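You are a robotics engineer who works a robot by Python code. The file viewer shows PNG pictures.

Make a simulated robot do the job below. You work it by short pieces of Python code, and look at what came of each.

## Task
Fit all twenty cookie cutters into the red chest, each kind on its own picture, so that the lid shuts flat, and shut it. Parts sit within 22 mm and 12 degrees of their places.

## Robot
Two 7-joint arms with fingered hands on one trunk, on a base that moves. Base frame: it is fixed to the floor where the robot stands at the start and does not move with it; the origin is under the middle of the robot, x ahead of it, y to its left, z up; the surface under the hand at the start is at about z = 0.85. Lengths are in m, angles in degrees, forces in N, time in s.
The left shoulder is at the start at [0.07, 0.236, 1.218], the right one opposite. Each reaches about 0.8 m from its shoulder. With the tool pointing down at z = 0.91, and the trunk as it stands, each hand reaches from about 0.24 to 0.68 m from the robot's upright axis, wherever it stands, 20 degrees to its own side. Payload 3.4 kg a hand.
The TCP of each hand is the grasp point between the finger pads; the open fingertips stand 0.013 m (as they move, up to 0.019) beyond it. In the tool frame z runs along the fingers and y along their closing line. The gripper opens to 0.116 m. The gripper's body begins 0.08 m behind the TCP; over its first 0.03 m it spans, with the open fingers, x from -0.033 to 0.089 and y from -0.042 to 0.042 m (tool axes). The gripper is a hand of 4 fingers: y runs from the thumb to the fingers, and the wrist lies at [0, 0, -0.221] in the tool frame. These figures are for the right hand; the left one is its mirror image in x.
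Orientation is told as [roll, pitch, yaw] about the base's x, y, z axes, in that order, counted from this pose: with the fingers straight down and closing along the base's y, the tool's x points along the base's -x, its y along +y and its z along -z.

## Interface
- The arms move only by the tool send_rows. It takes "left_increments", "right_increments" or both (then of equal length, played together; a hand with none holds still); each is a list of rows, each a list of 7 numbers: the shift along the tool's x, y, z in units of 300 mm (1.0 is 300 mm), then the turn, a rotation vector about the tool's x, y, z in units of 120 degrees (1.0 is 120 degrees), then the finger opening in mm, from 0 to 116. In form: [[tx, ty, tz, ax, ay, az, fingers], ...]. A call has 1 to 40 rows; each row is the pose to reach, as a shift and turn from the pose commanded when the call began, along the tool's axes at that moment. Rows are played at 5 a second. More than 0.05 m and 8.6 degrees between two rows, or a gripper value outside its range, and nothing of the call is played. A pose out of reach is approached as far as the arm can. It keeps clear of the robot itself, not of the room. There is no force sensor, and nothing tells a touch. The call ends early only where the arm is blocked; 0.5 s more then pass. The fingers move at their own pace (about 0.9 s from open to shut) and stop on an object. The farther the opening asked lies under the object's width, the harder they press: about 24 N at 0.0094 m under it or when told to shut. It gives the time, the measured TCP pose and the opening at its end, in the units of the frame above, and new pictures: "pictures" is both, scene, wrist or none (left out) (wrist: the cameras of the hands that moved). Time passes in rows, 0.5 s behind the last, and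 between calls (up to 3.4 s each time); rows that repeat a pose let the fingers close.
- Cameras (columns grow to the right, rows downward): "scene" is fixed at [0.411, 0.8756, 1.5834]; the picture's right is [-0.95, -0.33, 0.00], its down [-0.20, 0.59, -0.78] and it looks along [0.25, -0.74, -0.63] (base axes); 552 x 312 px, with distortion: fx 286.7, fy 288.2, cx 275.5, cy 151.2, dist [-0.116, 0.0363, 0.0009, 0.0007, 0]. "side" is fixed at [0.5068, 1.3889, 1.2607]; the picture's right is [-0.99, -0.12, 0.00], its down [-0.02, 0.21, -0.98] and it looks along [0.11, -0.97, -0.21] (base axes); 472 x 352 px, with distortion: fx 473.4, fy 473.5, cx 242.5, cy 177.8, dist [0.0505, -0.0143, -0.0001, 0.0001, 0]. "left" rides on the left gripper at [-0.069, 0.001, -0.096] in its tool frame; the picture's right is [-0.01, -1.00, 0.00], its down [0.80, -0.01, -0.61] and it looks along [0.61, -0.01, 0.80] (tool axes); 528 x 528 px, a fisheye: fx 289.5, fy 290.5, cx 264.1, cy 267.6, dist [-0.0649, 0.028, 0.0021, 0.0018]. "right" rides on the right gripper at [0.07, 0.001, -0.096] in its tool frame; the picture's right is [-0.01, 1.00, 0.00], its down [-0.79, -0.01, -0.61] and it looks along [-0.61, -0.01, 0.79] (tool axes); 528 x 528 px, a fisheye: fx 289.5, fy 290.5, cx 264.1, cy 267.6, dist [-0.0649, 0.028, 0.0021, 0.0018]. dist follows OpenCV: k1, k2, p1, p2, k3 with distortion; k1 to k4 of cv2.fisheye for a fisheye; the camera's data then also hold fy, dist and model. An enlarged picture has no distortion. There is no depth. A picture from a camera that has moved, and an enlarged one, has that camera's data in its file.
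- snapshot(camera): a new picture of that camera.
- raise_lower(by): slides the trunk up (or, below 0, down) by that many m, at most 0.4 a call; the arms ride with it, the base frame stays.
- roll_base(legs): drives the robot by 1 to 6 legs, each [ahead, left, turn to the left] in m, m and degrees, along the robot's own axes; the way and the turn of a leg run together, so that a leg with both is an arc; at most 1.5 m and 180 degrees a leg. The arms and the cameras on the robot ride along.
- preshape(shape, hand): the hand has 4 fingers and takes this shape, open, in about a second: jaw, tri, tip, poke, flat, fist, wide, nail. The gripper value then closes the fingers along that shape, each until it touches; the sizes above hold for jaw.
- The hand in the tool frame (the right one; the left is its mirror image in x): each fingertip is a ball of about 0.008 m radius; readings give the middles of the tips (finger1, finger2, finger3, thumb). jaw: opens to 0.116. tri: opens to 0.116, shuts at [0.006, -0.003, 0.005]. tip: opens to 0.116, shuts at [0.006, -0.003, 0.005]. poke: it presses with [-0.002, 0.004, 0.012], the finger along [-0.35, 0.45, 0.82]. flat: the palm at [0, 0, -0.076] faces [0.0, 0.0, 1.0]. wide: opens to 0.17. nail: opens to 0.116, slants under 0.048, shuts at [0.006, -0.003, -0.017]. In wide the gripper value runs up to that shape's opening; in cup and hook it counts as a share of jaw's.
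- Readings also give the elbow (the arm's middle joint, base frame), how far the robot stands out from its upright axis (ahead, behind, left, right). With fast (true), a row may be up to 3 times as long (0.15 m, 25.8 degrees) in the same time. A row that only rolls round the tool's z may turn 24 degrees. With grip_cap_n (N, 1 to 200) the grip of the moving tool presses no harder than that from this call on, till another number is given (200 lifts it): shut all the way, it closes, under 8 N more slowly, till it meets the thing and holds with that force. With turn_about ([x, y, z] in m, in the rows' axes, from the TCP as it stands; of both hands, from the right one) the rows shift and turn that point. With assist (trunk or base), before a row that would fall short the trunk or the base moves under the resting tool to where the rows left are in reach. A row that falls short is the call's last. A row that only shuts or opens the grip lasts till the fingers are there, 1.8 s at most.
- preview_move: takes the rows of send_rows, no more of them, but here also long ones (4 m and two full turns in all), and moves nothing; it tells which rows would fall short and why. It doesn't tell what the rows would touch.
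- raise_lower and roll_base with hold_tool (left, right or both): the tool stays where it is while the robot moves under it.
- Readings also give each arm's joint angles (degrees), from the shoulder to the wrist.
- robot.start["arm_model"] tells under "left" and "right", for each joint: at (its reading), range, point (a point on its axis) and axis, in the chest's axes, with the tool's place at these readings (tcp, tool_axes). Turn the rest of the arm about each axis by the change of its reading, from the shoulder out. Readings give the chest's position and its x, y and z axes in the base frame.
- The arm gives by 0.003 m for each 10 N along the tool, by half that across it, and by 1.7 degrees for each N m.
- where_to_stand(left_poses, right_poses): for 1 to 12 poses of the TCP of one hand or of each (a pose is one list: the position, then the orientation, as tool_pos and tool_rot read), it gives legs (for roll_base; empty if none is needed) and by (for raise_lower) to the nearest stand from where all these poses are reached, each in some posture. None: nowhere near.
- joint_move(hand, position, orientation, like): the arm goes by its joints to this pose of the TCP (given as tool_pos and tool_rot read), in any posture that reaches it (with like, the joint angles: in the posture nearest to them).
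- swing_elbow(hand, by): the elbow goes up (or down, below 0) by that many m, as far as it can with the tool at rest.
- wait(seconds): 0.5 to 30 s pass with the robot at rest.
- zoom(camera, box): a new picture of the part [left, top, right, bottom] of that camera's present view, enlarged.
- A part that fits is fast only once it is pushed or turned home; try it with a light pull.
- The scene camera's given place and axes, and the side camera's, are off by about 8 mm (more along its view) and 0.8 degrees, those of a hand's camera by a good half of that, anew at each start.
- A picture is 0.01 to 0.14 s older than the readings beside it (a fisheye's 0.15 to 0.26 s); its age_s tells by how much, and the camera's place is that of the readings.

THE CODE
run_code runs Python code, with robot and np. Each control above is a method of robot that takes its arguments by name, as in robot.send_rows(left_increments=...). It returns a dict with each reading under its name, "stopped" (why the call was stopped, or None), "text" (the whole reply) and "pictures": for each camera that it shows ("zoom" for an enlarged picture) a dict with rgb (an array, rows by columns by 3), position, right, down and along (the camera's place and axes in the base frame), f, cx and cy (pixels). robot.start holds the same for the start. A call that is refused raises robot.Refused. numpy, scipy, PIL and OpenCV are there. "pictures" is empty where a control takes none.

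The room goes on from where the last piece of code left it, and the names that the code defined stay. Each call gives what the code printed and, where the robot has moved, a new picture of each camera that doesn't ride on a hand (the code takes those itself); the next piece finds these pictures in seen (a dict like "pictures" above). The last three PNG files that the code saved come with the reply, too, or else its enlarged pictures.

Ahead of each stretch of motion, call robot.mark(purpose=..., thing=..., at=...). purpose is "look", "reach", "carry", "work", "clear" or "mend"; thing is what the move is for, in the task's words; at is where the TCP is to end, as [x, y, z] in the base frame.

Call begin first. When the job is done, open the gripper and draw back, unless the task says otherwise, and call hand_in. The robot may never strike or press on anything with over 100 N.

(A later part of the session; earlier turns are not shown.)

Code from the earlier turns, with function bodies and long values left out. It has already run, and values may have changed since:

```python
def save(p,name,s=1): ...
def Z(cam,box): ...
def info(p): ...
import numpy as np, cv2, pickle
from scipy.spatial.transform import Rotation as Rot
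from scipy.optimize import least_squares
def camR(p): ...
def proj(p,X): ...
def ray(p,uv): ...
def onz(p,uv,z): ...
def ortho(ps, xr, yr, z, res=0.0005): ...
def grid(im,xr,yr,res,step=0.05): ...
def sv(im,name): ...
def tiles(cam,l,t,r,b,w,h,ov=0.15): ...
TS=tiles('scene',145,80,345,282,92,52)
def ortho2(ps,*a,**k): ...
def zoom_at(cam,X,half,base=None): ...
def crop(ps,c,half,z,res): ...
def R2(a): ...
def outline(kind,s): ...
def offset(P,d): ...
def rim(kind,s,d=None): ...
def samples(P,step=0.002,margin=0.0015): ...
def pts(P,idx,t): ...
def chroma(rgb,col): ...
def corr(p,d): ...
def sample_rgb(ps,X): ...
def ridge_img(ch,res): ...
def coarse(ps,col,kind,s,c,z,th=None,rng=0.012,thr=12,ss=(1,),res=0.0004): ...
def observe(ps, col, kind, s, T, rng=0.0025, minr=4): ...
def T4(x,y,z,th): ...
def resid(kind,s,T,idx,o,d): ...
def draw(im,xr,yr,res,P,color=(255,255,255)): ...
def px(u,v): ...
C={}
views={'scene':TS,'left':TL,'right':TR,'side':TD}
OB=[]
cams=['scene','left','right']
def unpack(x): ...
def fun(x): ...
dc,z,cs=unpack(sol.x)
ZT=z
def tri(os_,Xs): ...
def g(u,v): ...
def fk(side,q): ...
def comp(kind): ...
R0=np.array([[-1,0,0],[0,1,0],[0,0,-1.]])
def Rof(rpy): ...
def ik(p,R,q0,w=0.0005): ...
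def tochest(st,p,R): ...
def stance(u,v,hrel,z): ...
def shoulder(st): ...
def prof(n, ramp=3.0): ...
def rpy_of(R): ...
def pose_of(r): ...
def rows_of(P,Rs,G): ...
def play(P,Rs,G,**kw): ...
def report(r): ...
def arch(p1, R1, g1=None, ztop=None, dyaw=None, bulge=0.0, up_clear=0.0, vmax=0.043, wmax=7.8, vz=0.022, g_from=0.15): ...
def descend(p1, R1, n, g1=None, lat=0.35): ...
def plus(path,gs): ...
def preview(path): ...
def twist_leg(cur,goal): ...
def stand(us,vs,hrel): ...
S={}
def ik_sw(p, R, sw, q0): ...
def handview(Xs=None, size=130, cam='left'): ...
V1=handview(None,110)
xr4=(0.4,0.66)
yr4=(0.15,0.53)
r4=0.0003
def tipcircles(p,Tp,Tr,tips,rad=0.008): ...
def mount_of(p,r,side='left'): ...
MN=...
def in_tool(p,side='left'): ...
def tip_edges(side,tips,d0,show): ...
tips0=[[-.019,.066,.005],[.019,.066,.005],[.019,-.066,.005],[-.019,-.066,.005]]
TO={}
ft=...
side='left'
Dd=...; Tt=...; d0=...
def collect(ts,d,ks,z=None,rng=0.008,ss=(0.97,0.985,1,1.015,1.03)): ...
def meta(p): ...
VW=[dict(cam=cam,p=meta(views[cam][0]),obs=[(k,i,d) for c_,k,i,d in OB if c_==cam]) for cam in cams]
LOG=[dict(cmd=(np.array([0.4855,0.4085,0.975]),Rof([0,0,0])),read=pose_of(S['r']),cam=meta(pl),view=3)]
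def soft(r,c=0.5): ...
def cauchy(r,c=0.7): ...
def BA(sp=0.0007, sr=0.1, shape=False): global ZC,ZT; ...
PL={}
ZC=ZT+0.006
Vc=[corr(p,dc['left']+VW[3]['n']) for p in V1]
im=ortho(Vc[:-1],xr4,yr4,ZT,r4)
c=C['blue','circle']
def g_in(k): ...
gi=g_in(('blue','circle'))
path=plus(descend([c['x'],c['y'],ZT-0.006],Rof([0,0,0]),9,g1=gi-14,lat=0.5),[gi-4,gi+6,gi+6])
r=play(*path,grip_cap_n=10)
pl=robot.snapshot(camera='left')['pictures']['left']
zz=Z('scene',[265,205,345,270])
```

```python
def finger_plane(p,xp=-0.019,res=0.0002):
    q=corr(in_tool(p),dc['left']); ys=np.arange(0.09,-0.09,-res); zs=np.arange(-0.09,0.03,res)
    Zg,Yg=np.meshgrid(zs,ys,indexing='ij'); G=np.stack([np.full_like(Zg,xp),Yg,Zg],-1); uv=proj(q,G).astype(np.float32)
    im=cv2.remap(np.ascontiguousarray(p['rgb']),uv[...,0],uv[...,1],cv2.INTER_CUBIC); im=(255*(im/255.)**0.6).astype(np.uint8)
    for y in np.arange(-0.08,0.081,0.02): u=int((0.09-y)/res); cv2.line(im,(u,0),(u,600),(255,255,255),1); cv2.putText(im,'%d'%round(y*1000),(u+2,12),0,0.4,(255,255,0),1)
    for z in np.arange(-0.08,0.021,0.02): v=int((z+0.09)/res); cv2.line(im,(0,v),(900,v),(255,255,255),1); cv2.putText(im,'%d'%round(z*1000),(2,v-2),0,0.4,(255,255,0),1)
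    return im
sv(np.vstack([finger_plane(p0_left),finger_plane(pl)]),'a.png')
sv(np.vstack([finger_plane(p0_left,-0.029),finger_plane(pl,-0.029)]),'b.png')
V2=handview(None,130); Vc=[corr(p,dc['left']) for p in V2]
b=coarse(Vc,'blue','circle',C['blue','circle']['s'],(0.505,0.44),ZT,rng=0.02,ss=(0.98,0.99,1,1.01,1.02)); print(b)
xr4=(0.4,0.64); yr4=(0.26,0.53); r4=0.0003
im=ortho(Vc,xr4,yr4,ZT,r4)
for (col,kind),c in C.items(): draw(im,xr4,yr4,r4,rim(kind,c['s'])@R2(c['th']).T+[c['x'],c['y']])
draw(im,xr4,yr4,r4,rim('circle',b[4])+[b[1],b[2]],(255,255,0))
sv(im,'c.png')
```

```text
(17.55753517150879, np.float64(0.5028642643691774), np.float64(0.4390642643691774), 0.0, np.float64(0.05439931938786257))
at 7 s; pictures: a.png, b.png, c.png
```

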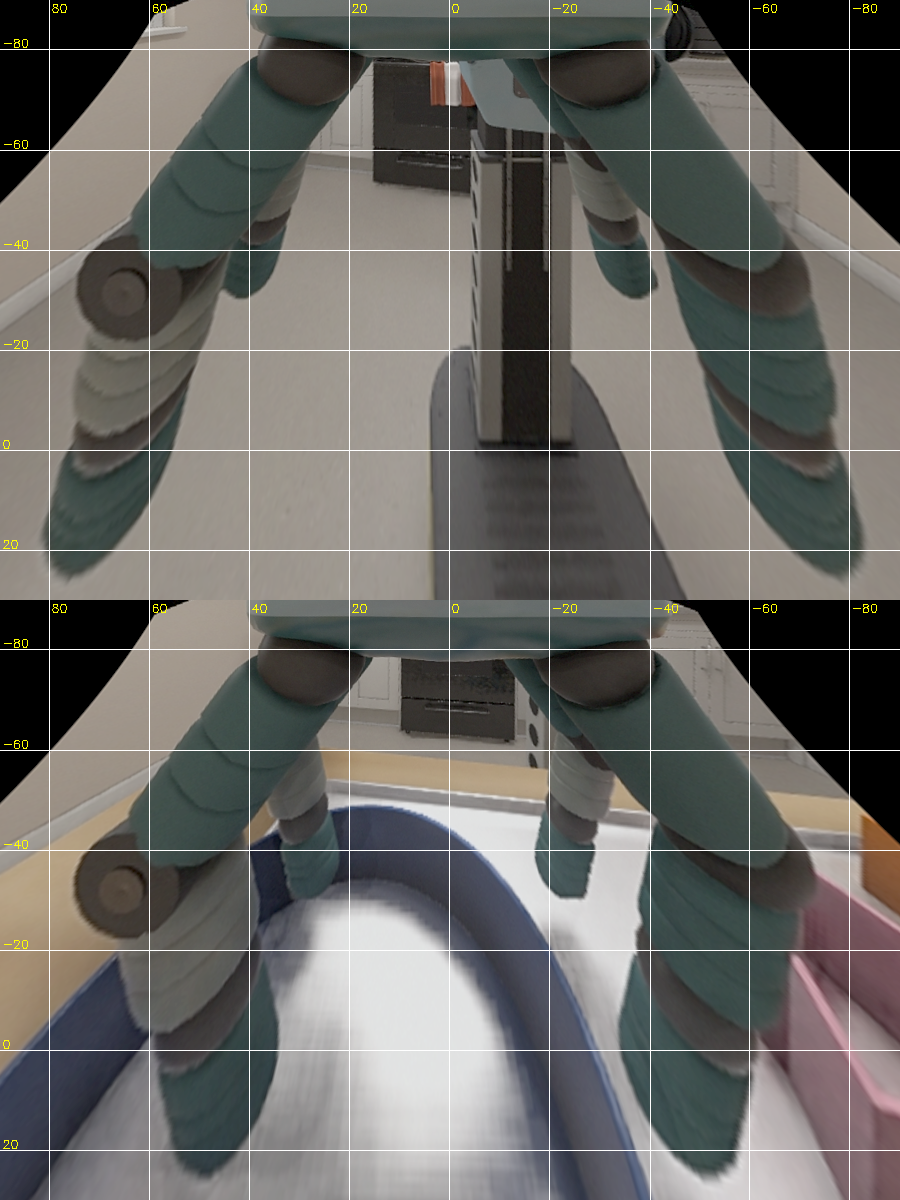

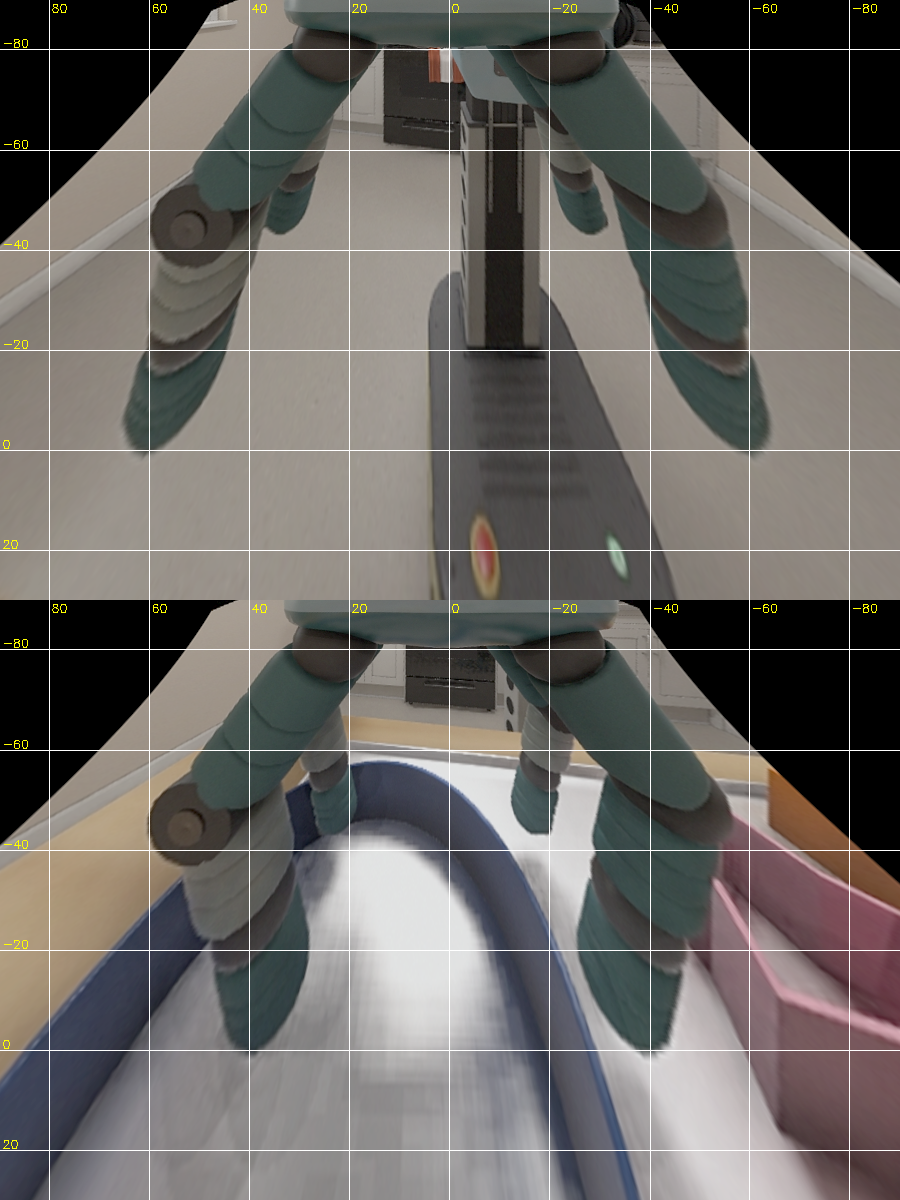

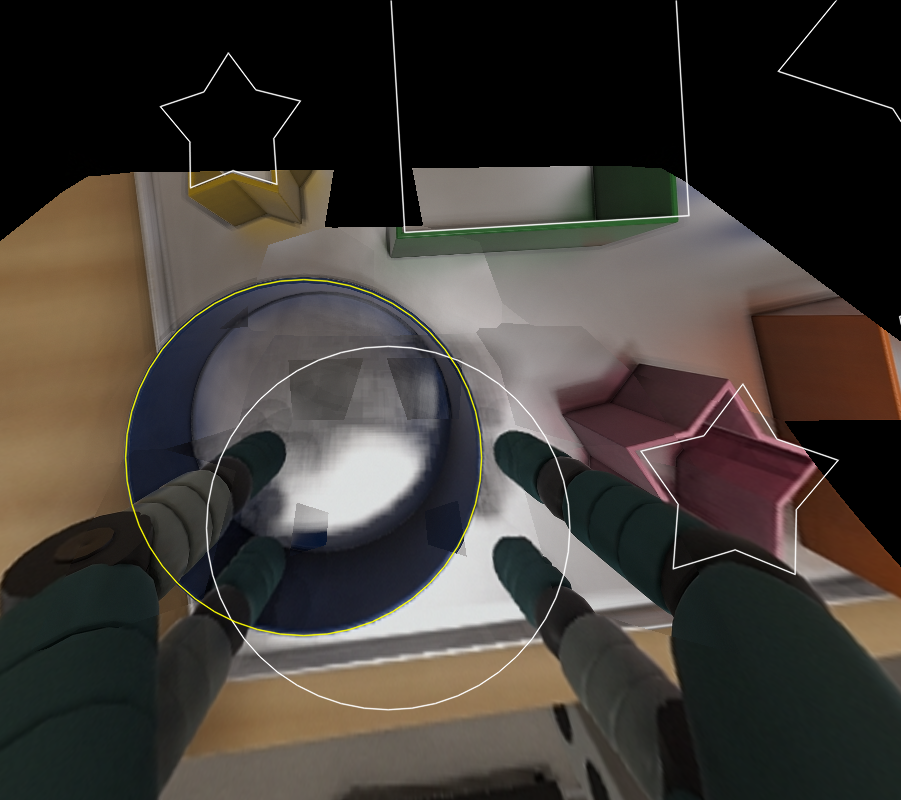

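```python
def fit2(ts,k,c,z,rng=0.002,free_s=False,it=2,verbose=True):
    # planar fit of a rim on the plane z, ts = corrected pictures
    x=np.array([c['x'],c['y'],c['th'],C[k[:2]]['s']]); o=ts[0]['position']
    for _ in range(it):
        i,Y,v,n=observe(ts,k[0],k[1],x[3],T4(x[0],x[1],z,x[2]),rng=rng)
        if len(i)<8: return None
        d=Y-o; xs=x.copy()
        s=least_squares(lambda y: np.r_[cauchy(resid(k[1],y[3],T4(y[0],y[1],z,y[2]),i,o,d)/0.0004),(y[3]-C[k[:2]]['s'])/(1 if free_s else 1e-6),(y[2]-xs[2])*0.05],x,x_scale=[1e-3,1e-3,1,1e-3]); x=s.x; rng=min(rng,0.0015)
    e=resid(k[1],x[3],T4(x[0],x[1],z,x[2]),i,o,d)
    return dict(x=x[0],y=x[1],th=x[2],s=x[3],good=float((abs(e)<0.0005).sum()/n))
def survey(ks,box=(145,125,345,282)):
    ts=[corr(p,dc['scene']) for p in tiles('scene',*box,92,52)]
    for k in ks:
        f=fit2(ts,k,C[k],ZT,rng=0.003)
        print(k,None if f is None else 'moved %.1f %.1f mm %.1f deg good %.2f'%((f['x']-C[k]['x'])*1e3,(f['y']-C[k]['y'])*1e3,f['th']-C[k]['th'],f['good']))
    return ts
C['blue','circle'].update(x=0.5025,y=0.4392)
ts=survey(list(C))
print(fit2(Vc,('blue','circle'),C['blue','circle'],ZT,free_s=True))
xr=(0.38,0.98); yr=(-0.06,0.56); res=0.0005
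im=ortho(ts,xr,yr,ZT,res)
for (col,kind),c in C.items(): draw(im,xr,yr,res,rim(kind,c['s'])@R2(c['th']).T+[c['x'],c['y']])
sv(im,'a.png')
```

```text
('green', 'star') moved -0.0 0.2 mm -0.1 deg good 1.00
('blue', 'square') moved 0.1 -0.0 mm -0.0 deg good 1.00
('pink', 'circle') moved 0.1 -0.2 mm -0.0 deg good 0.97
('orange', 'heart') moved 0.1 -0.3 mm -0.0 deg good 0.99
('yellow', 'square') moved 0.1 -0.3 mm -0.1 deg good 0.95
('pink', 'square') moved -0.1 0.0 mm -0.0 deg good 0.99
('orange', 'star') moved -0.1 0.2 mm 0.1 deg good 1.00
('yellow', 'heart') moved 0.0 -0.1 mm 0.0 deg good 1.00
('green', 'circle') moved 0.0 -0.1 mm -0.0 deg good 0.93
('blue', 'heart') moved -0.0 -0.1 mm -0.2 deg good 0.99
('yellow', 'star') moved -0.0 0.1 mm 0.1 deg good 1.00
('green', 'square') moved 0.2 -0.1 mm -0.0 deg good 0.79
('blue', 'star') moved 0.1 -0.1 mm -0.0 deg good 1.00
('pink', 'heart') moved -0.2 0.2 mm 0.1 deg good 0.98
('orange', 'circle') moved -0.2 0.3 mm 0.0 deg good 0.88
('blue', 'circle') moved -0.5 -0.7 mm 0.0 deg good 0.78
('pink', 'star') None
('orange', 'square') moved 0.0 -0.1 mm 0.0 deg good 0.08
('yellow', 'circle') moved -0.3 0.2 mm -0.0 deg good 0.75
('green', 'heart') moved -0.3 0.3 mm -0.0 deg good 0.99
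{'x': np.float64(0.5028362841046488), 'y': np.float64(0.4387871043799137), 'th': np.float64(0.0004570745619682537), 's': np.float64(0.0541002125768035), 'good': 0.875}
at 7 s; pictures: a.png
```

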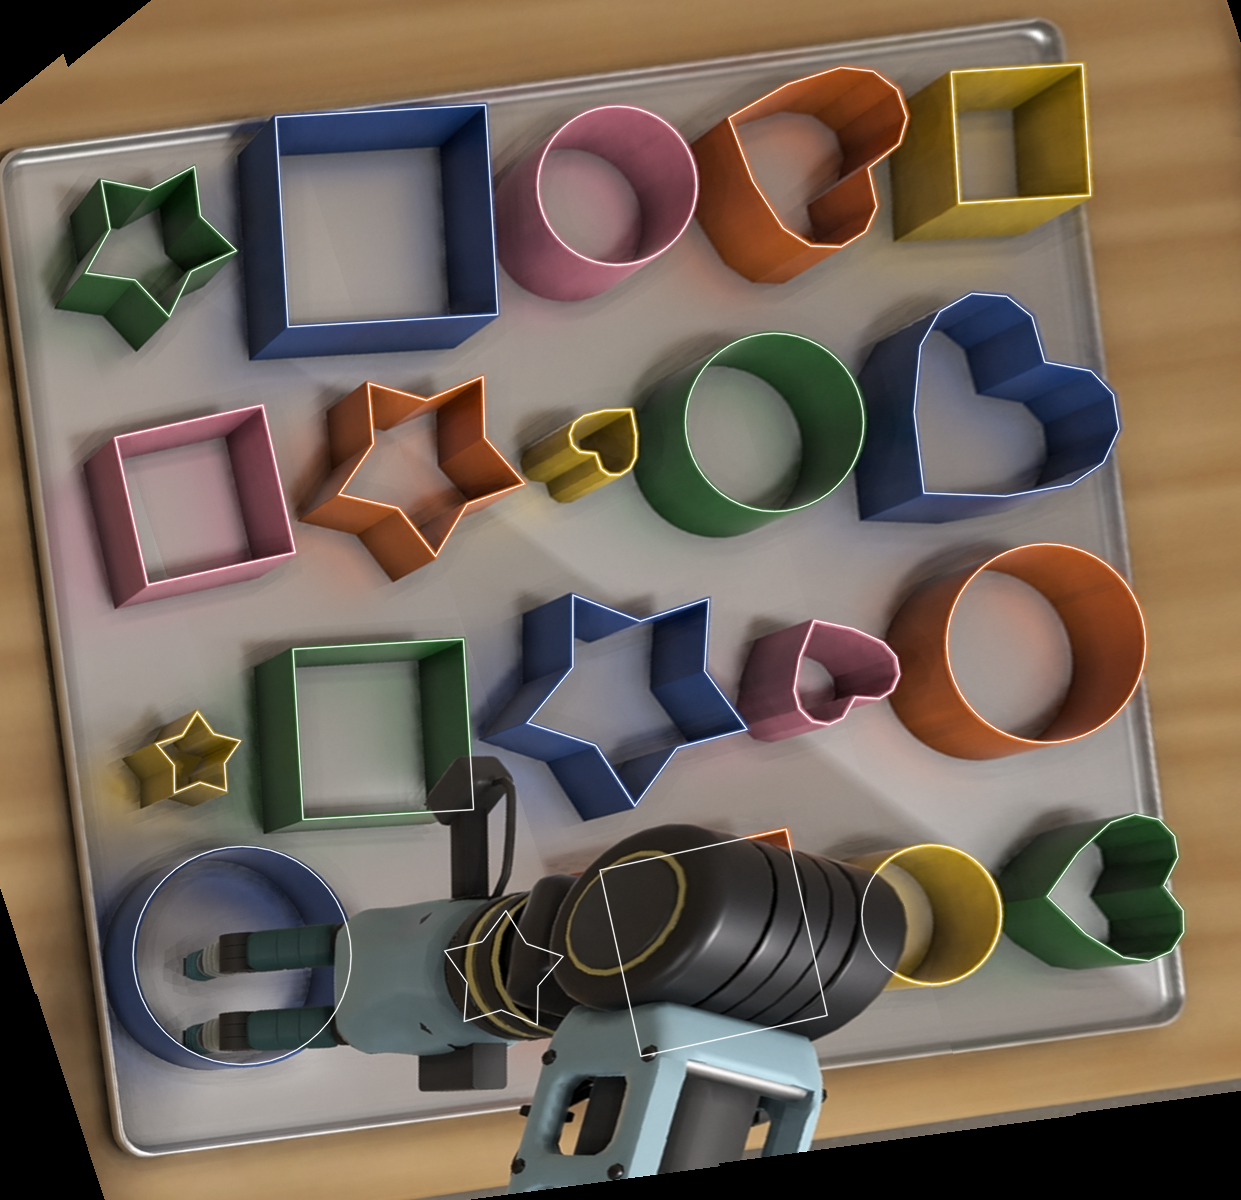

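```python
PL['blue','circle','t0']=dict(x=0.4817,y=0.4137,th=0.0)
for v in VW: v['obs']=[((k+('t0',)) if k==('blue','circle') else k,i,d) for k,i,d in v['obs']]
c=C['blue','circle']; c.update(x=0.502,y=0.4386)
VW.append(dict(cam='left',p=meta(V2[0]),obs=collect(V2,dc['left'],[('blue','circle'),('pink','star')],ss=(0.96,0.97,0.98,0.99,1))))
VW.append(dict(cam='scene',p=meta(TS[0]),obs=collect(tiles('scene',270,215,345,275,75,42),dc['scene'],[('blue','circle')],rng=0.003,ss=(1,))))
robot.mark(purpose='mend',thing='blue round cookie cutter',at=[c['x'],c['y'],ZT+0.025])
P,Rs,G=arch([c['x'],c['y'],ZT+0.025],Rof([0,0,0]),ztop=ZT+0.025,up_clear=0.026,vz=0.014)
G=[68.0 if p[2]<ZT+0.022 else 52.0 for p in P]
print(np.round(P,4),G)
r=play(P,Rs,G); print(r['left_fingertips'])
V3=handview(None,130); save(V3[-1],'a.png',2)
LOG.append(dict(cmd=(S['p'],S['R']),read=pose_of(r),cam=meta(V3[-1])))
Vc=[corr(p,dc['left']) for p in V3]; print(fit2(Vc,('blue','circle'),c,ZT,rng=0.003,free_s=True))
```

```text
('blue', 'circle') 19.4 [0.0011 0.0003] -0.0 0.97 84 96
('pink', 'star') 36.0 [0.0012 0.0044] 0.0 0.96 48 80
('blue', 'circle') 19.7 [-0.0003  0.0001] -0.0 1.0 77 96
[[0.4817 0.4137 0.8814]
 [0.4817 0.4137 0.8908]
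 [0.4817 0.4137 0.903 ]
 [0.4822 0.4143 0.9099]
 [0.4867 0.4198 0.9105]
 [0.4949 0.4299 0.9105]
 [0.5009 0.4372 0.9105]
 [0.502  0.4386 0.9105]] [68.0, 68.0, 68.0, 52.0, 52.0, 52.0, 52.0, 52.0]
t 8.8 stopped=None pos [0.5013 0.4403 0.9111] rot [-0.2, 0.1, 0.1] gap 51.7 | err mm [-0.7  1.7  0.6] deg [-0.2  0.1  0.1] | q [  42   58  -36   79 -115   96  -81] elbow z 1.118 chest z 1.218
[[-0.0191, 0.0345, 0.0042], [0.0189, 0.0337, 0.0039], [0.0192, -0.0336, 0.0042], [-0.0189, -0.0338, 0.0047]]
{'x': np.float64(0.5055352437328632), 'y': np.float64(0.4414663745906665), 'th': np.float64(-0.0011086631474185253), 's': np.float64(0.05465695288195269), 'good': 0.7395833333333334}
at 9 s; pictures: scene, side, a.png
```

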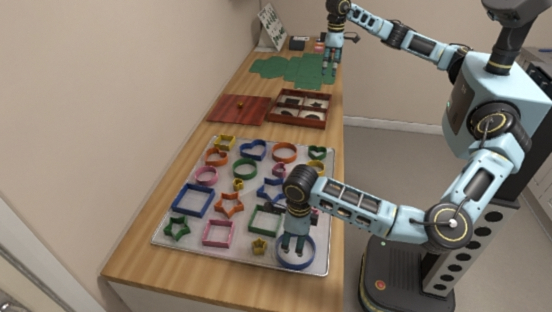

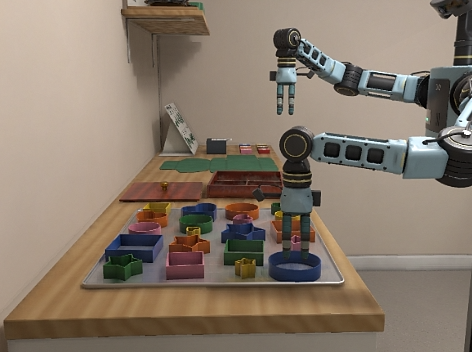

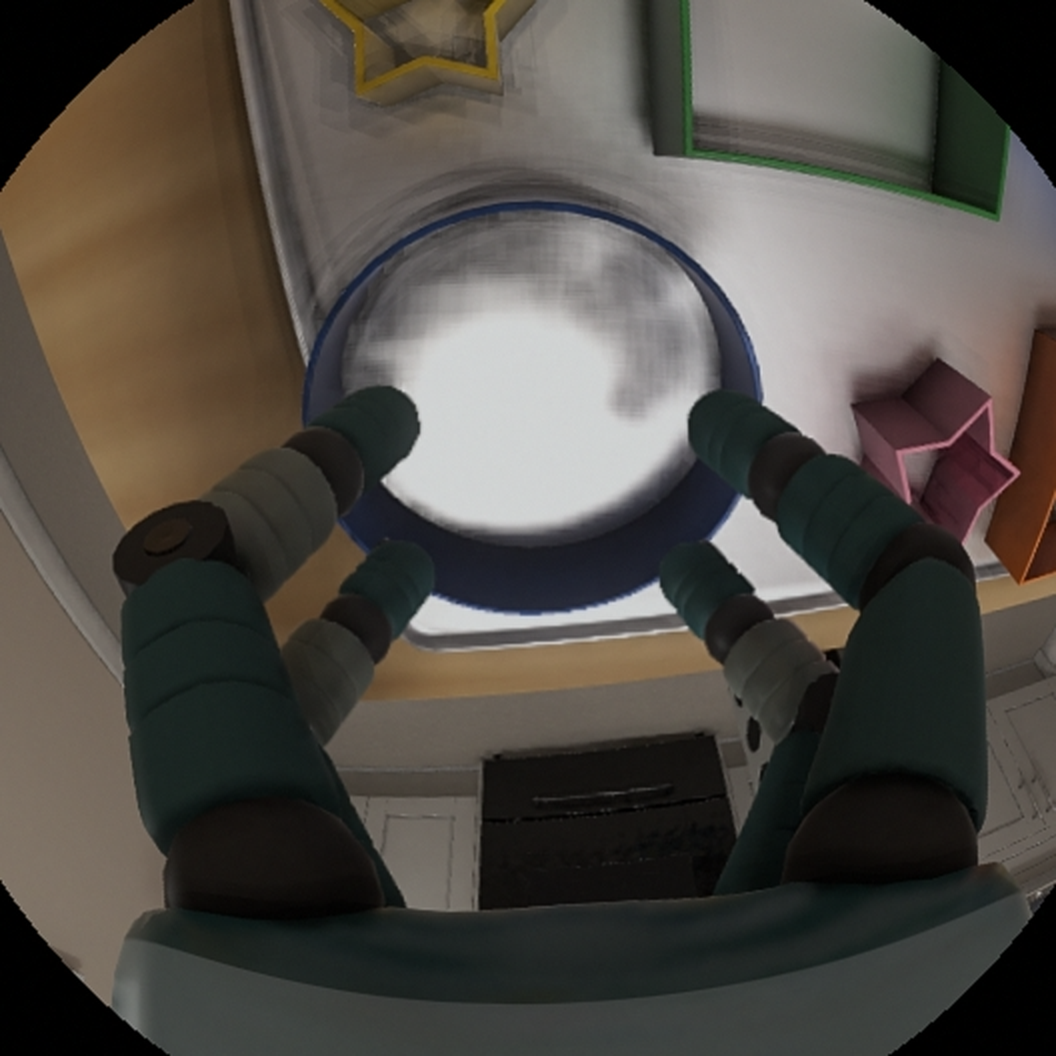

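```python
old=meta(V3[-1])
V3=handview(None,130); print(old['position'],V3[-1]['position'],V3[-1]['age_s'], [t['age_s'] for t in V3])
rr=robot.snapshot(camera='left'); print(rr['text'][:600])
Vc=[corr(p,dc['left']) for p in V3]; print(fit2(Vc,('blue','circle'),c,ZT,rng=0.004,free_s=True,it=3))
ts=survey([('blue','circle'),('pink','star'),('green','square')],(245,195,345,282))
xr4=(0.4,0.64); yr4=(0.26,0.53); r4=0.0003
im=ortho(Vc,xr4,yr4,ZT,r4)
for (col,kind),cc in C.items(): draw(im,xr4,yr4,r4,rim(kind,cc['s'])@R2(cc['th']).T+[cc['x'],cc['y']])
sv(im,'a.png')
```

```text
[0.571  0.44   1.0059] [0.571  0.44   1.0059] 0.255 [0.255, 0.255, 0.255, 0.255, 0.255, 0.255, 0.255, 0.255, 0.255, 0.255, 0.255, 0.255, 0.255]
taken
{'x': np.float64(0.5055330162616516), 'y': np.float64(0.4414716705891343), 'th': np.float64(0.0021188407445352237), 's': np.float64(0.05466380724330564), 'good': 0.75}
('blue', 'circle') moved 0.0 -0.3 mm 0.0 deg good 0.76
('pink', 'star') moved -0.1 -0.3 mm 0.1 deg good 0.24
('green', 'square') moved 0.3 -0.2 mm -0.0 deg good 0.55
at 9 s; pictures: a.png
```

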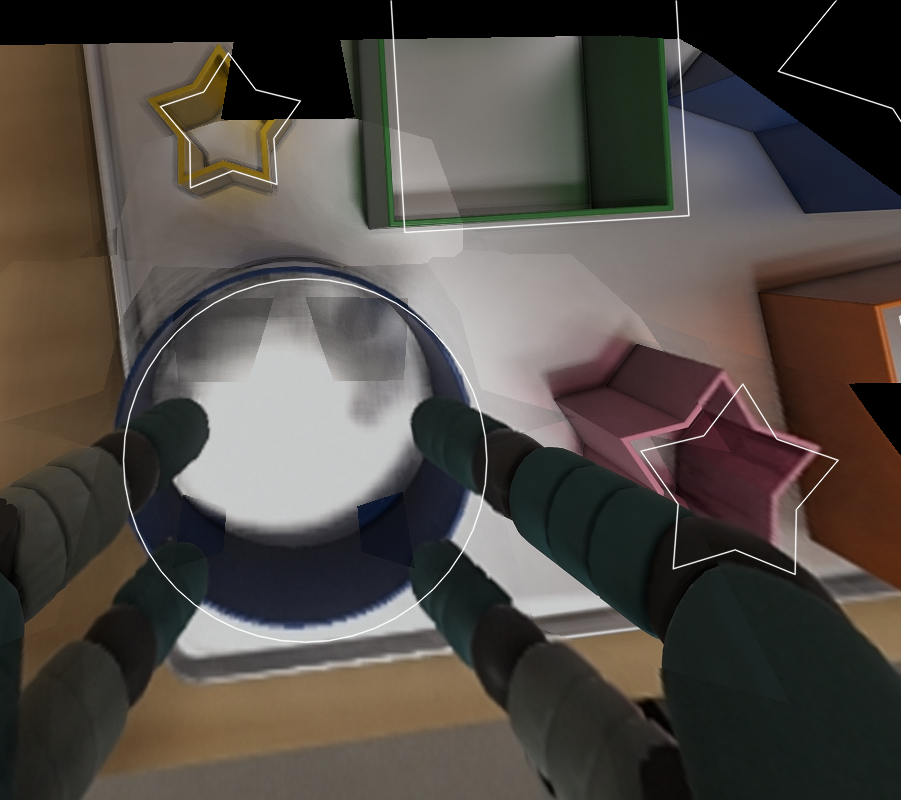

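```python
c.update(x=0.502,y=0.4384)
robot.mark(purpose='reach',thing='blue round cookie cutter',at=[c['x'],c['y'],ZT-0.005])
path=plus(descend([c['x'],c['y'],ZT-0.005],Rof([0,0,0]),4),[71,71])
r=play(*path); print(r['left_fingertips'])
V4=handview(None,130); save(V4[-1],'a.png',2)
LOG.append(dict(cmd=(S['p'],S['R']),read=pose_of(r),cam=meta(V4[-1])))
Vc=[corr(p,dc['left']) for p in V4]; print(fit2(Vc,('blue','circle'),c,ZT,rng=0.004,free_s=True,it=3))
zz=Z('side',[255,205,335,285]); save(zz,'b.png',2)
```

```text
t 15.3 stopped=None pos [0.5016 0.4388 0.8818] rot [-0.2, -0.1, 0.1] gap 65.1 | err mm [-0.4  0.4  1.3] deg [-0.2 -0.1  0.1] | q [  40   57  -37   77 -116   92  -82] elbow z 1.105 chest z 1.218
[[-0.019, 0.0389, 0.0053], [0.0191, 0.0394, 0.0053], [0.0187, -0.0402, 0.0053], [-0.0185, -0.0415, 0.0047]]
{'x': np.float64(0.503659420431994), 'y': np.float64(0.4370612741447534), 'th': np.float64(0.002199725824573027), 's': np.float64(0.0541568204611628), 'good': 0.7395833333333334}
at 15 s; pictures: scene, side, a.png, b.png
```

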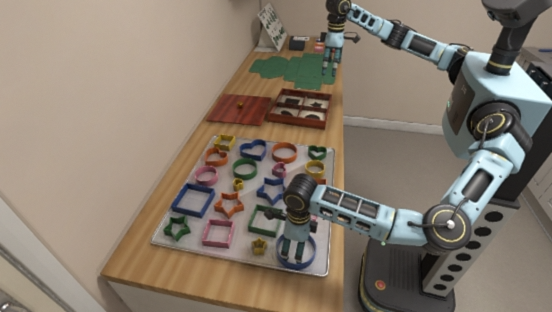

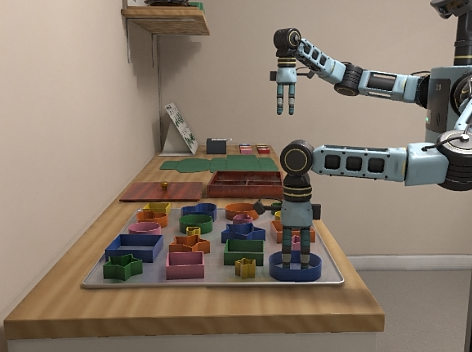

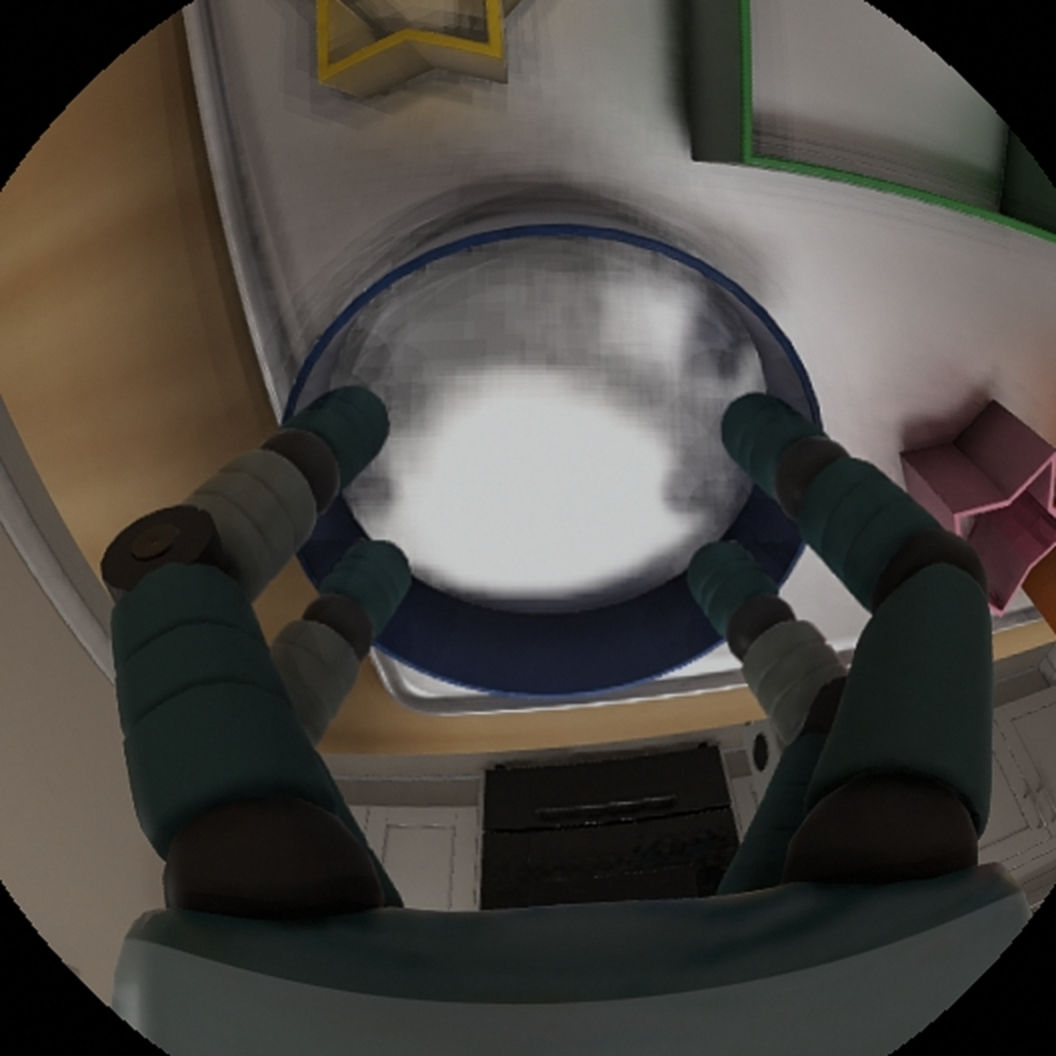

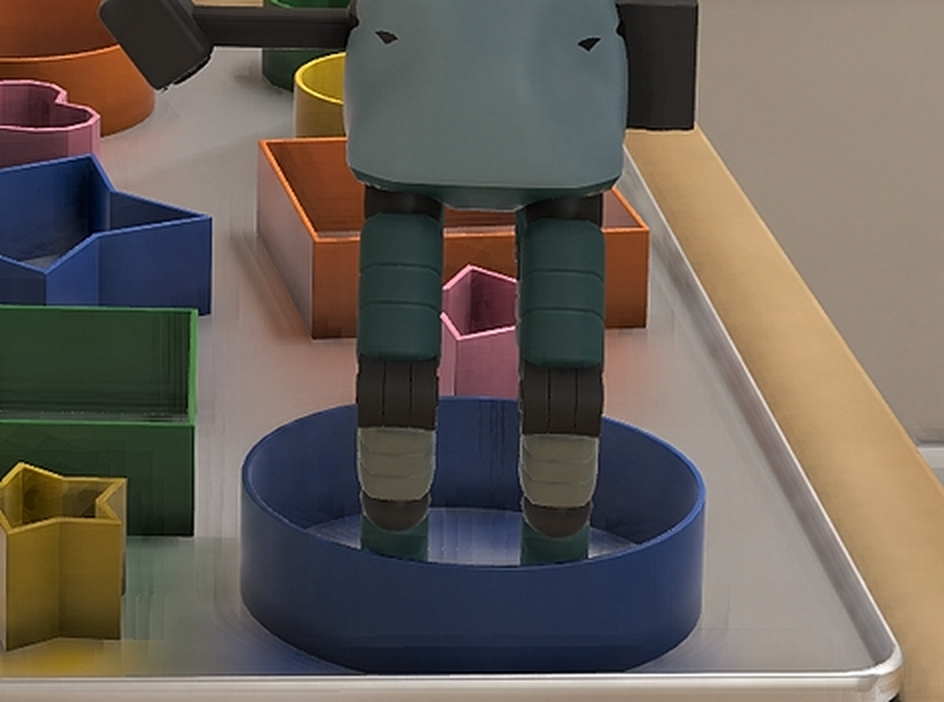

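```python
VW.append(dict(cam='left',p=meta(V4[0]),obs=collect(V4,dc['left'],[('yellow','star'),('green','square'),('pink','star')],ss=(0.96,0.97,0.98,0.99,1))))
robot.mark(purpose='carry',thing='blue round cookie cutter',at=[*comp('circle'),0.887])
r=play(*descend([c['x'],c['y'],0.955],Rof([0,0,0]),6)); print(r['left_fingertips'])
def held_fit(ts,k,guess,rng=0.004,tilt=True,show=None,search=0.004):
    # pose of the held cutter's top rim in a level frame at the TCP (x, y as the base's when the yaw is 0)
    tc=[corr(level_cam(p),dc['left']) for p in ts]; s=C[k]['s']; x,y,z,th=guess
    b=max((coarse(tc,*k,s,(x,y),z+dz,th,rng=search,thr=4)+(z+dz,) for dz in (-0.004,-0.002,0,0.002)),key=lambda a:a[0])
    v=np.array([b[1],b[2],b[5],b[3],0,0]); o=tc[0]['position']
    def TT(v):
        T=T4(*v[:4]); T[:3,:3]=Rot.from_rotvec(np.radians([v[4],v[5],0])).as_matrix()@T[:3,:3]; return T
    for rg in (0.003,0.002,0.0015):
        i,Y,w,n=observe(tc,*k,s,TT(v),rng=rg); d=Y-o; v0=v.copy()
        v=least_squares(lambda u: np.r_[cauchy(resid(k[1],s,TT(u),i,o,d)/0.0003),(u[3]-v0[3])*0.05,u[4:]*(0.5 if tilt else 100)],v,x_scale=[1e-3,1e-3,1e-3,1,1,1]).x
    e=resid(k[1],s,TT(v),i,o,d); good=(abs(e)<0.0004).sum()/n
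    print('held',k,'xyz mm',(v[:3]*1000).round(1),'yaw %.1f tilt %.1f %.1f good %.2f'%(v[3],v[4],v[5],good))
    return TT(v),v,good
def level_cam(p):
    q=dict(p); q['position']=R0@MN['left'][0]; q['right'],q['down'],q['along']=MN['left'][1]@R0.T; return q
def overlay(p,items,name,scale=2):
    im=cv2.resize(np.ascontiguousarray(p['rgb']),None,fx=scale,fy=scale,interpolation=cv2.INTER_CUBIC)
    im=(255*(im/255.)**0.8).astype(np.uint8)
    for q,k,T,col in items:
        P=rim(k[1],C[k[:2]]['s']); P=np.concatenate([P+(np.roll(P,-1,0)-P)*t for t in np.arange(0,1,0.1)],1).reshape(-1,2)
        uv=(proj(q,P@T[:3,:2].T+T[:3,3])+0.5)*scale-0.5
        for a in uv[::2]: cv2.circle(im,tuple(int(x) for x in np.round(a*16)),16,col,-1,cv2.LINE_AA,4)
    if name: sv(im,name)
    return im
V5=handview(None,130)
Th,v,good=held_fit(V5,('blue','circle'),(0,0,0.003,0))
overlay(V5[-1],[(corr(level_cam(V5[-1]),dc['left']),('blue','circle'),Th,(255,255,255))],'a.png')
zz=Z('side',[255,180,335,260]); save(zz,'b.png',2)
```

```text
('yellow', 'star') 24.6 [0.     0.0004] 0.0 0.98 23 50
('green', 'square') 18.3 [-0.0003  0.0025] 0.0 0.98 66 160
('pink', 'star') 28.1 [0.0024 0.004 ] 0.0 0.97 38 80
t 17.1 stopped=None pos [0.5018 0.439  0.954 ] rot [-0.2, 0.0, 0.1] gap 66.2 | err mm [-0.2  0.6 -1. ] deg [-0.2 -0.   0.1] | q [  47   59  -35   82 -113  101  -80] elbow z 1.130 chest z 1.218
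[[-0.019, 0.0389, 0.0053], [0.0191, 0.0394, 0.0053], [0.0185, -0.0406, 0.0047], [-0.0185, -0.0415, 0.0047]]
held ('blue', 'circle') xyz mm [ 1.3 -1.1  0.4] yaw -0.0 tilt 0.2 -0.0 good 0.70
at 17 s; pictures: scene, side, a.png, b.png
```

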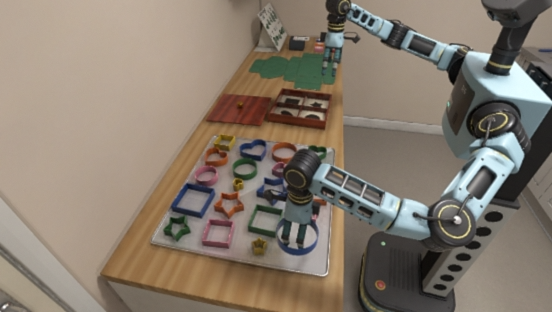

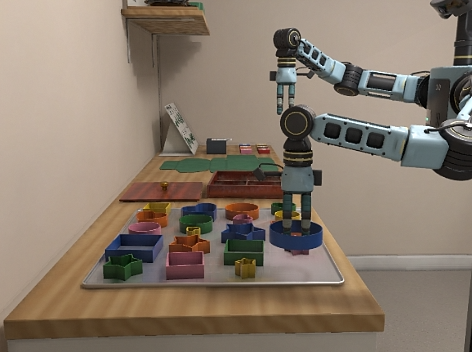

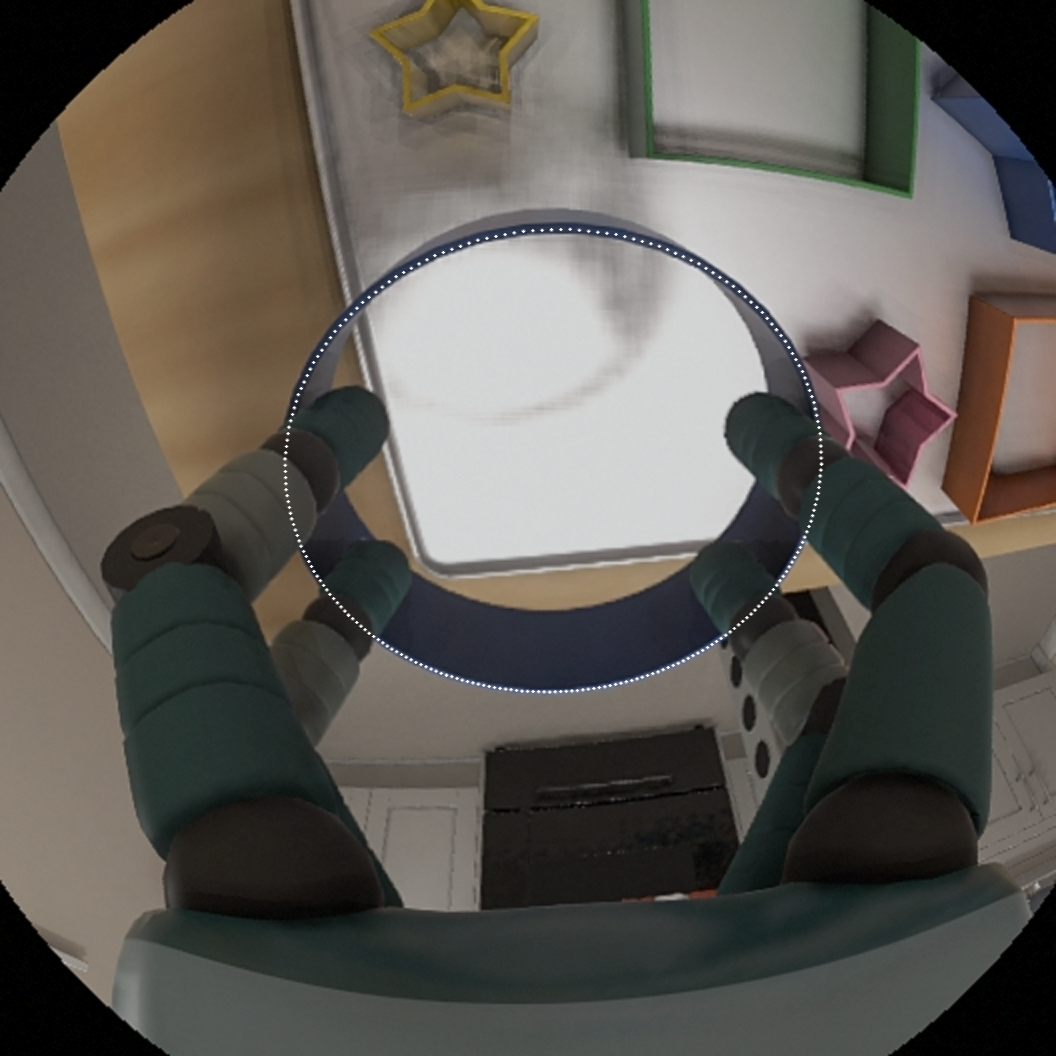

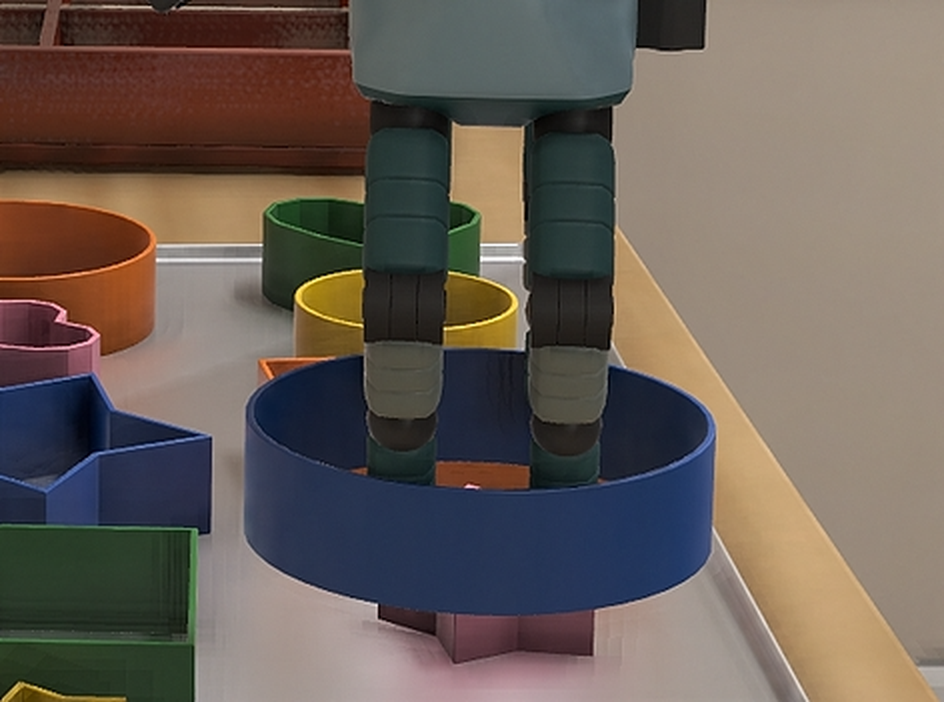

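```python
held_fit(V4,('blue','circle'),(0,0,0.003,0))
import inspect
src_BA=r'''
def BA(sp=0.0007,sr=0.1,quiet=False):
    global ZT,ZC
    inst=sorted({o[0] for v in VW for o in v['obs']},key=str); hv=[j for j,v in enumerate(VW) if v['cam']!='scene']
    ks=list(C); n0=18+3; n1=n0+len(ks); n2=n1+3*len(inst)
    st=lambda k: (C[k] if len(k)==2 else PL[k])
    x0=np.r_[np.concatenate([dc[c] for c in cams]),ZT,ZC,0.008,[C[k]['s'] for k in ks],np.array([[st(k)['x'],st(k)['y'],st(k)['th']] for k in inst]).ravel(),np.concatenate([VW[j].get('n',np.zeros(6)) for j in hv])]
    blocks=[]
    for j,v in enumerate(VW):
        ci=cams.index(v['cam']); base=list(range(6*ci,6*ci+6))+(list(range(n2+6*hv.index(j),n2+6*hv.index(j)+6)) if j in hv else [])
        for k,i,d in v['obs']:
            a=inst.index(k); idx=base+[19 if k[-1][0]=='c' and len(k)==3 else 18,n0+ks.index(k[:2])]+list(range(n1+3*a,n1+3*a+3))
            def f(y,v=v,k=k,i=i,d=d,h=j in hv):
                q=corr(v['p'],y[:6]+(y[6:12] if h else 0)); z,s,cx,cy,th=y[-5:]
                return cauchy(resid(k[1],s,T4(cx,cy,z,th),i,q['position'],d@camR(q))/0.0005)
            blocks.append((idx,f))
    for side in ('left','right'):
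        ci=cams.index(side)
        def f(y,side=side):
            q=corr(in_tool(p0_left,side),y[:6]); d=TO[side][1]@camR(q); v=TO[side][0]-q['position']
            return cauchy((np.linalg.norm(np.cross(v,d),axis=1)-y[6])/0.0012,0.4)
        blocks.append((list(range(6*ci,6*ci+6))+[20],f))
    for ci,c in enumerate(cams):
        s=(np.radians(0.8),0.008) if c=='scene' else (np.radians(0.45),0.005)
        blocks.append((list(range(6*ci,6*ci+6)),lambda y,s=s: np.r_[y[:3]/s[0],y[3:]/s[1]]))
    for a,j in enumerate(hv):
        m=VW[j].get('loose',1)
        blocks.append((list(range(n2+6*a,n2+6*a+6)),lambda y,m=m: np.r_[y[:3]/np.radians(sr),y[3:]/sp]/m))
    blocks.append(([18,19,20],lambda y: np.array([(y[1]-y[0]-0.006)/0.01,(y[2]-0.008)/0.0003])))
    for a,k in enumerate(inst):
        if k[1]=='circle': blocks.append(([n1+3*a+2],lambda y:y))
    x=x0.copy(); eps=np.full(len(x),1e-6); eps[n1+2:n2:3]=1e-4
    for it in range(25):
        Hs=np.zeros((len(x),len(x))); gr=np.zeros(len(x)); cost=0
        for idx,f in blocks:
            y=x[idx]; r0=f(y); J=np.stack([(f(y+np.eye(len(y))[a]*eps[idx[a]])-r0)/eps[idx[a]] for a in range(len(y))],1)
            Hs[np.ix_(idx,idx)]+=J.T@J; gr[idx]+=J.T@r0; cost+=r0@r0
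        Hd=Hs+np.diag(np.diag(Hs)*1e-9+1e-9); dx=-np.linalg.solve(Hd,gr)
        for stp in (1,0.5,0.25,0.1,0):
            c2=sum(float(np.sum(f((x+stp*dx)[idx])**2)) for idx,f in blocks)
            if c2<cost: break
        x+=stp*dx
        if cost-c2<0.05: break
    sd=np.sqrt(np.diag(np.linalg.inv(Hd)))
    for ci,c in enumerate(cams):
        dc[c]=x[6*ci:6*ci+6]; print(c,np.degrees(dc[c][:3]).round(2),(dc[c][3:]*1000).round(1),'sd',np.degrees(sd[6*ci:6*ci+3]).round(2),(sd[6*ci+3:6*ci+6]*1000).round(1))
    ZT,ZC=x[18],x[19]; print('iters',it,'cost',round(cost,1),'ZT %.4f (%.4f) ZC %.4f (%.4f) ball %.4f'%(ZT,sd[18],ZC,sd[19],x[20]))
    for a,k in enumerate(ks): C[k]['s']=x[n0+a]
    for a,k in enumerate(inst): st(k).update(x=x[n1+3*a],y=x[n1+3*a+1],th=x[n1+3*a+2])
    for a,j in enumerate(hv):
        VW[j]['n']=x[n2+6*a:n2+6*a+6]
        if not quiet: print(' view',j,'deg',np.degrees(VW[j]['n'][:3]@camR(VW[j]['p'])).round(2),'mm (base axes)',(VW[j]['n'][3:]@camR(VW[j]['p'])*1000).round(1))
'''
exec(src_BA)
BA()
for k in sorted(C,key=lambda k:(k[1],C[k]['s'])): print(k,{a:round(float(b),4) for a,b in C[k].items()})
held_fit(V4,('blue','circle'),(0,0,0.003,0)); held_fit(V5,('blue','circle'),(0,0,0.003,0))
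for L_ in LOG:
    cp=L_['cam']['position']; print((L_['read'][0]-L_['cmd'][0]).round(4)*1000,((cp-L_['cmd'][1]@MN['left'][0])-L_['cmd'][0]).round(4)*1000)
```

```text
held ('blue', 'circle') xyz mm [ 1.1 -0.7  1.7] yaw -0.0 tilt -0.0 0.0 good 0.72
scene [0.03 0.23 0.57] [-0.6  2.  -7.1] sd [0.03 0.07 0.05] [1.1 0.8 1.2]
left [-0.05  0.29  0.17] [-4.8 -0.9  5.6] sd [0.07 0.08 0.08] [0.3 0.4 0.6]
right [0.13 0.62 0.05] [-2.8 -2.6 -7.9] sd [0.1  0.11 0.1 ] [0.4 0.4 0.7]
iters 5 cost 547.1 ZT 0.8841 (0.0007) ZC 0.8901 (0.0100) ball 0.0078
 view 1 deg [-0.   -0.04  0.04] mm (base axes) [ 0.7 -0.4 -0.9]
 view 2 deg [0.04 0.01 0.02] mm (base axes) [-0.   0.2  0.1]
 view 3 deg [ 0.04  0.02 -0.06] mm (base axes) [-0.1  0.9 -0.8]
 view 4 deg [-0.09 -0.03  0.04] mm (base axes) [ 0.5 -0.1  1.1]
 view 6 deg [ 0.05  0.03 -0.01] mm (base axes) [-0.7 -0.1  0.7]
('yellow', 'circle') {'x': 0.5231, 'y': 0.0945, 'th': -0.0, 's': 0.0359}
('pink', 'circle') {'x': 0.8886, 'y': 0.2522, 'th': 0.0, 's': 0.0408}
('green', 'circle') {'x': 0.7699, 'y': 0.1733, 'th': -0.0, 's': 0.0456}
('orange', 'circle') {'x': 0.6592, 'y': 0.037, 'th': 0.0, 's': 0.0508}
('blue', 'circle') {'x': 0.5022, 'y': 0.4393, 'th': -0.0, 's': 0.0557}
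('yellow', 'heart') {'x': 0.7637, 'y': 0.2552, 'th': 141.3144, 's': 0.0191}
('pink', 'heart') {'x': 0.6488, 'y': 0.1416, 'th': 208.3179, 's': 0.0287}
('green', 'heart') {'x': 0.5354, 'y': 0.0032, 'th': 275.4223, 's': 0.038}
('orange', 'heart') {'x': 0.9083, 'y': 0.1564, 'th': 250.257, 's': 0.0476}
('blue', 'heart') {'x': 0.7718, 'y': 0.0639, 'th': -42.6385, 's': 0.0569}
('yellow', 'square') {'x': 0.9147, 'y': 0.0498, 'th': 3.4328, 's': 0.0339}
('pink', 'square') {'x': 0.7335, 'y': 0.4587, 'th': 12.4352, 's': 0.0389}
('green', 'square') {'x': 0.616, 'y': 0.3694, 'th': 3.3525, 's': 0.0438}
('orange', 'square') {'x': 0.509, 'y': 0.2037, 'th': 12.4004, 's': 0.0488}
('blue', 'square') {'x': 0.8735, 'y': 0.3677, 'th': 3.3616, 's': 0.0537}
('yellow', 'star') {'x': 0.6026, 'y': 0.4618, 'th': 2.3277, 's': 0.0239}
('pink', 'star') {'x': 0.4939, 'y': 0.3093, 'th': 69.3753, 's': 0.033}
('green', 'star') {'x': 0.8627, 'y': 0.4826, 'th': 44.4744, 's': 0.0419}
('orange', 'star') {'x': 0.7517, 'y': 0.3459, 'th': 39.2403, 's': 0.0508}
('blue', 'star') {'x': 0.6355, 'y': 0.2416, 'th': 34.3613, 's': 0.0597}
held ('blue', 'circle') xyz mm [ 1.1 -0.6  1.6] yaw 0.0 tilt -0.1 0.0 good 0.72
held ('blue', 'circle') xyz mm [ 1.2 -1.   0.2] yaw -0.0 tilt 0.1 -0.0 good 0.70
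[-0.6 -0.4 -1.3] [ 0.3 -1.3 -0.3]
[-2.  -0.4  0.8] [-2.5 -0.9 -0.1]
[-0.7  1.7  0.6] [ 0.   0.4 -0.6]
[-0.4  0.4  1.3] [-1.3 -0.2  1.3]
at 17 s; pictures: none, as the robot has not moved
```

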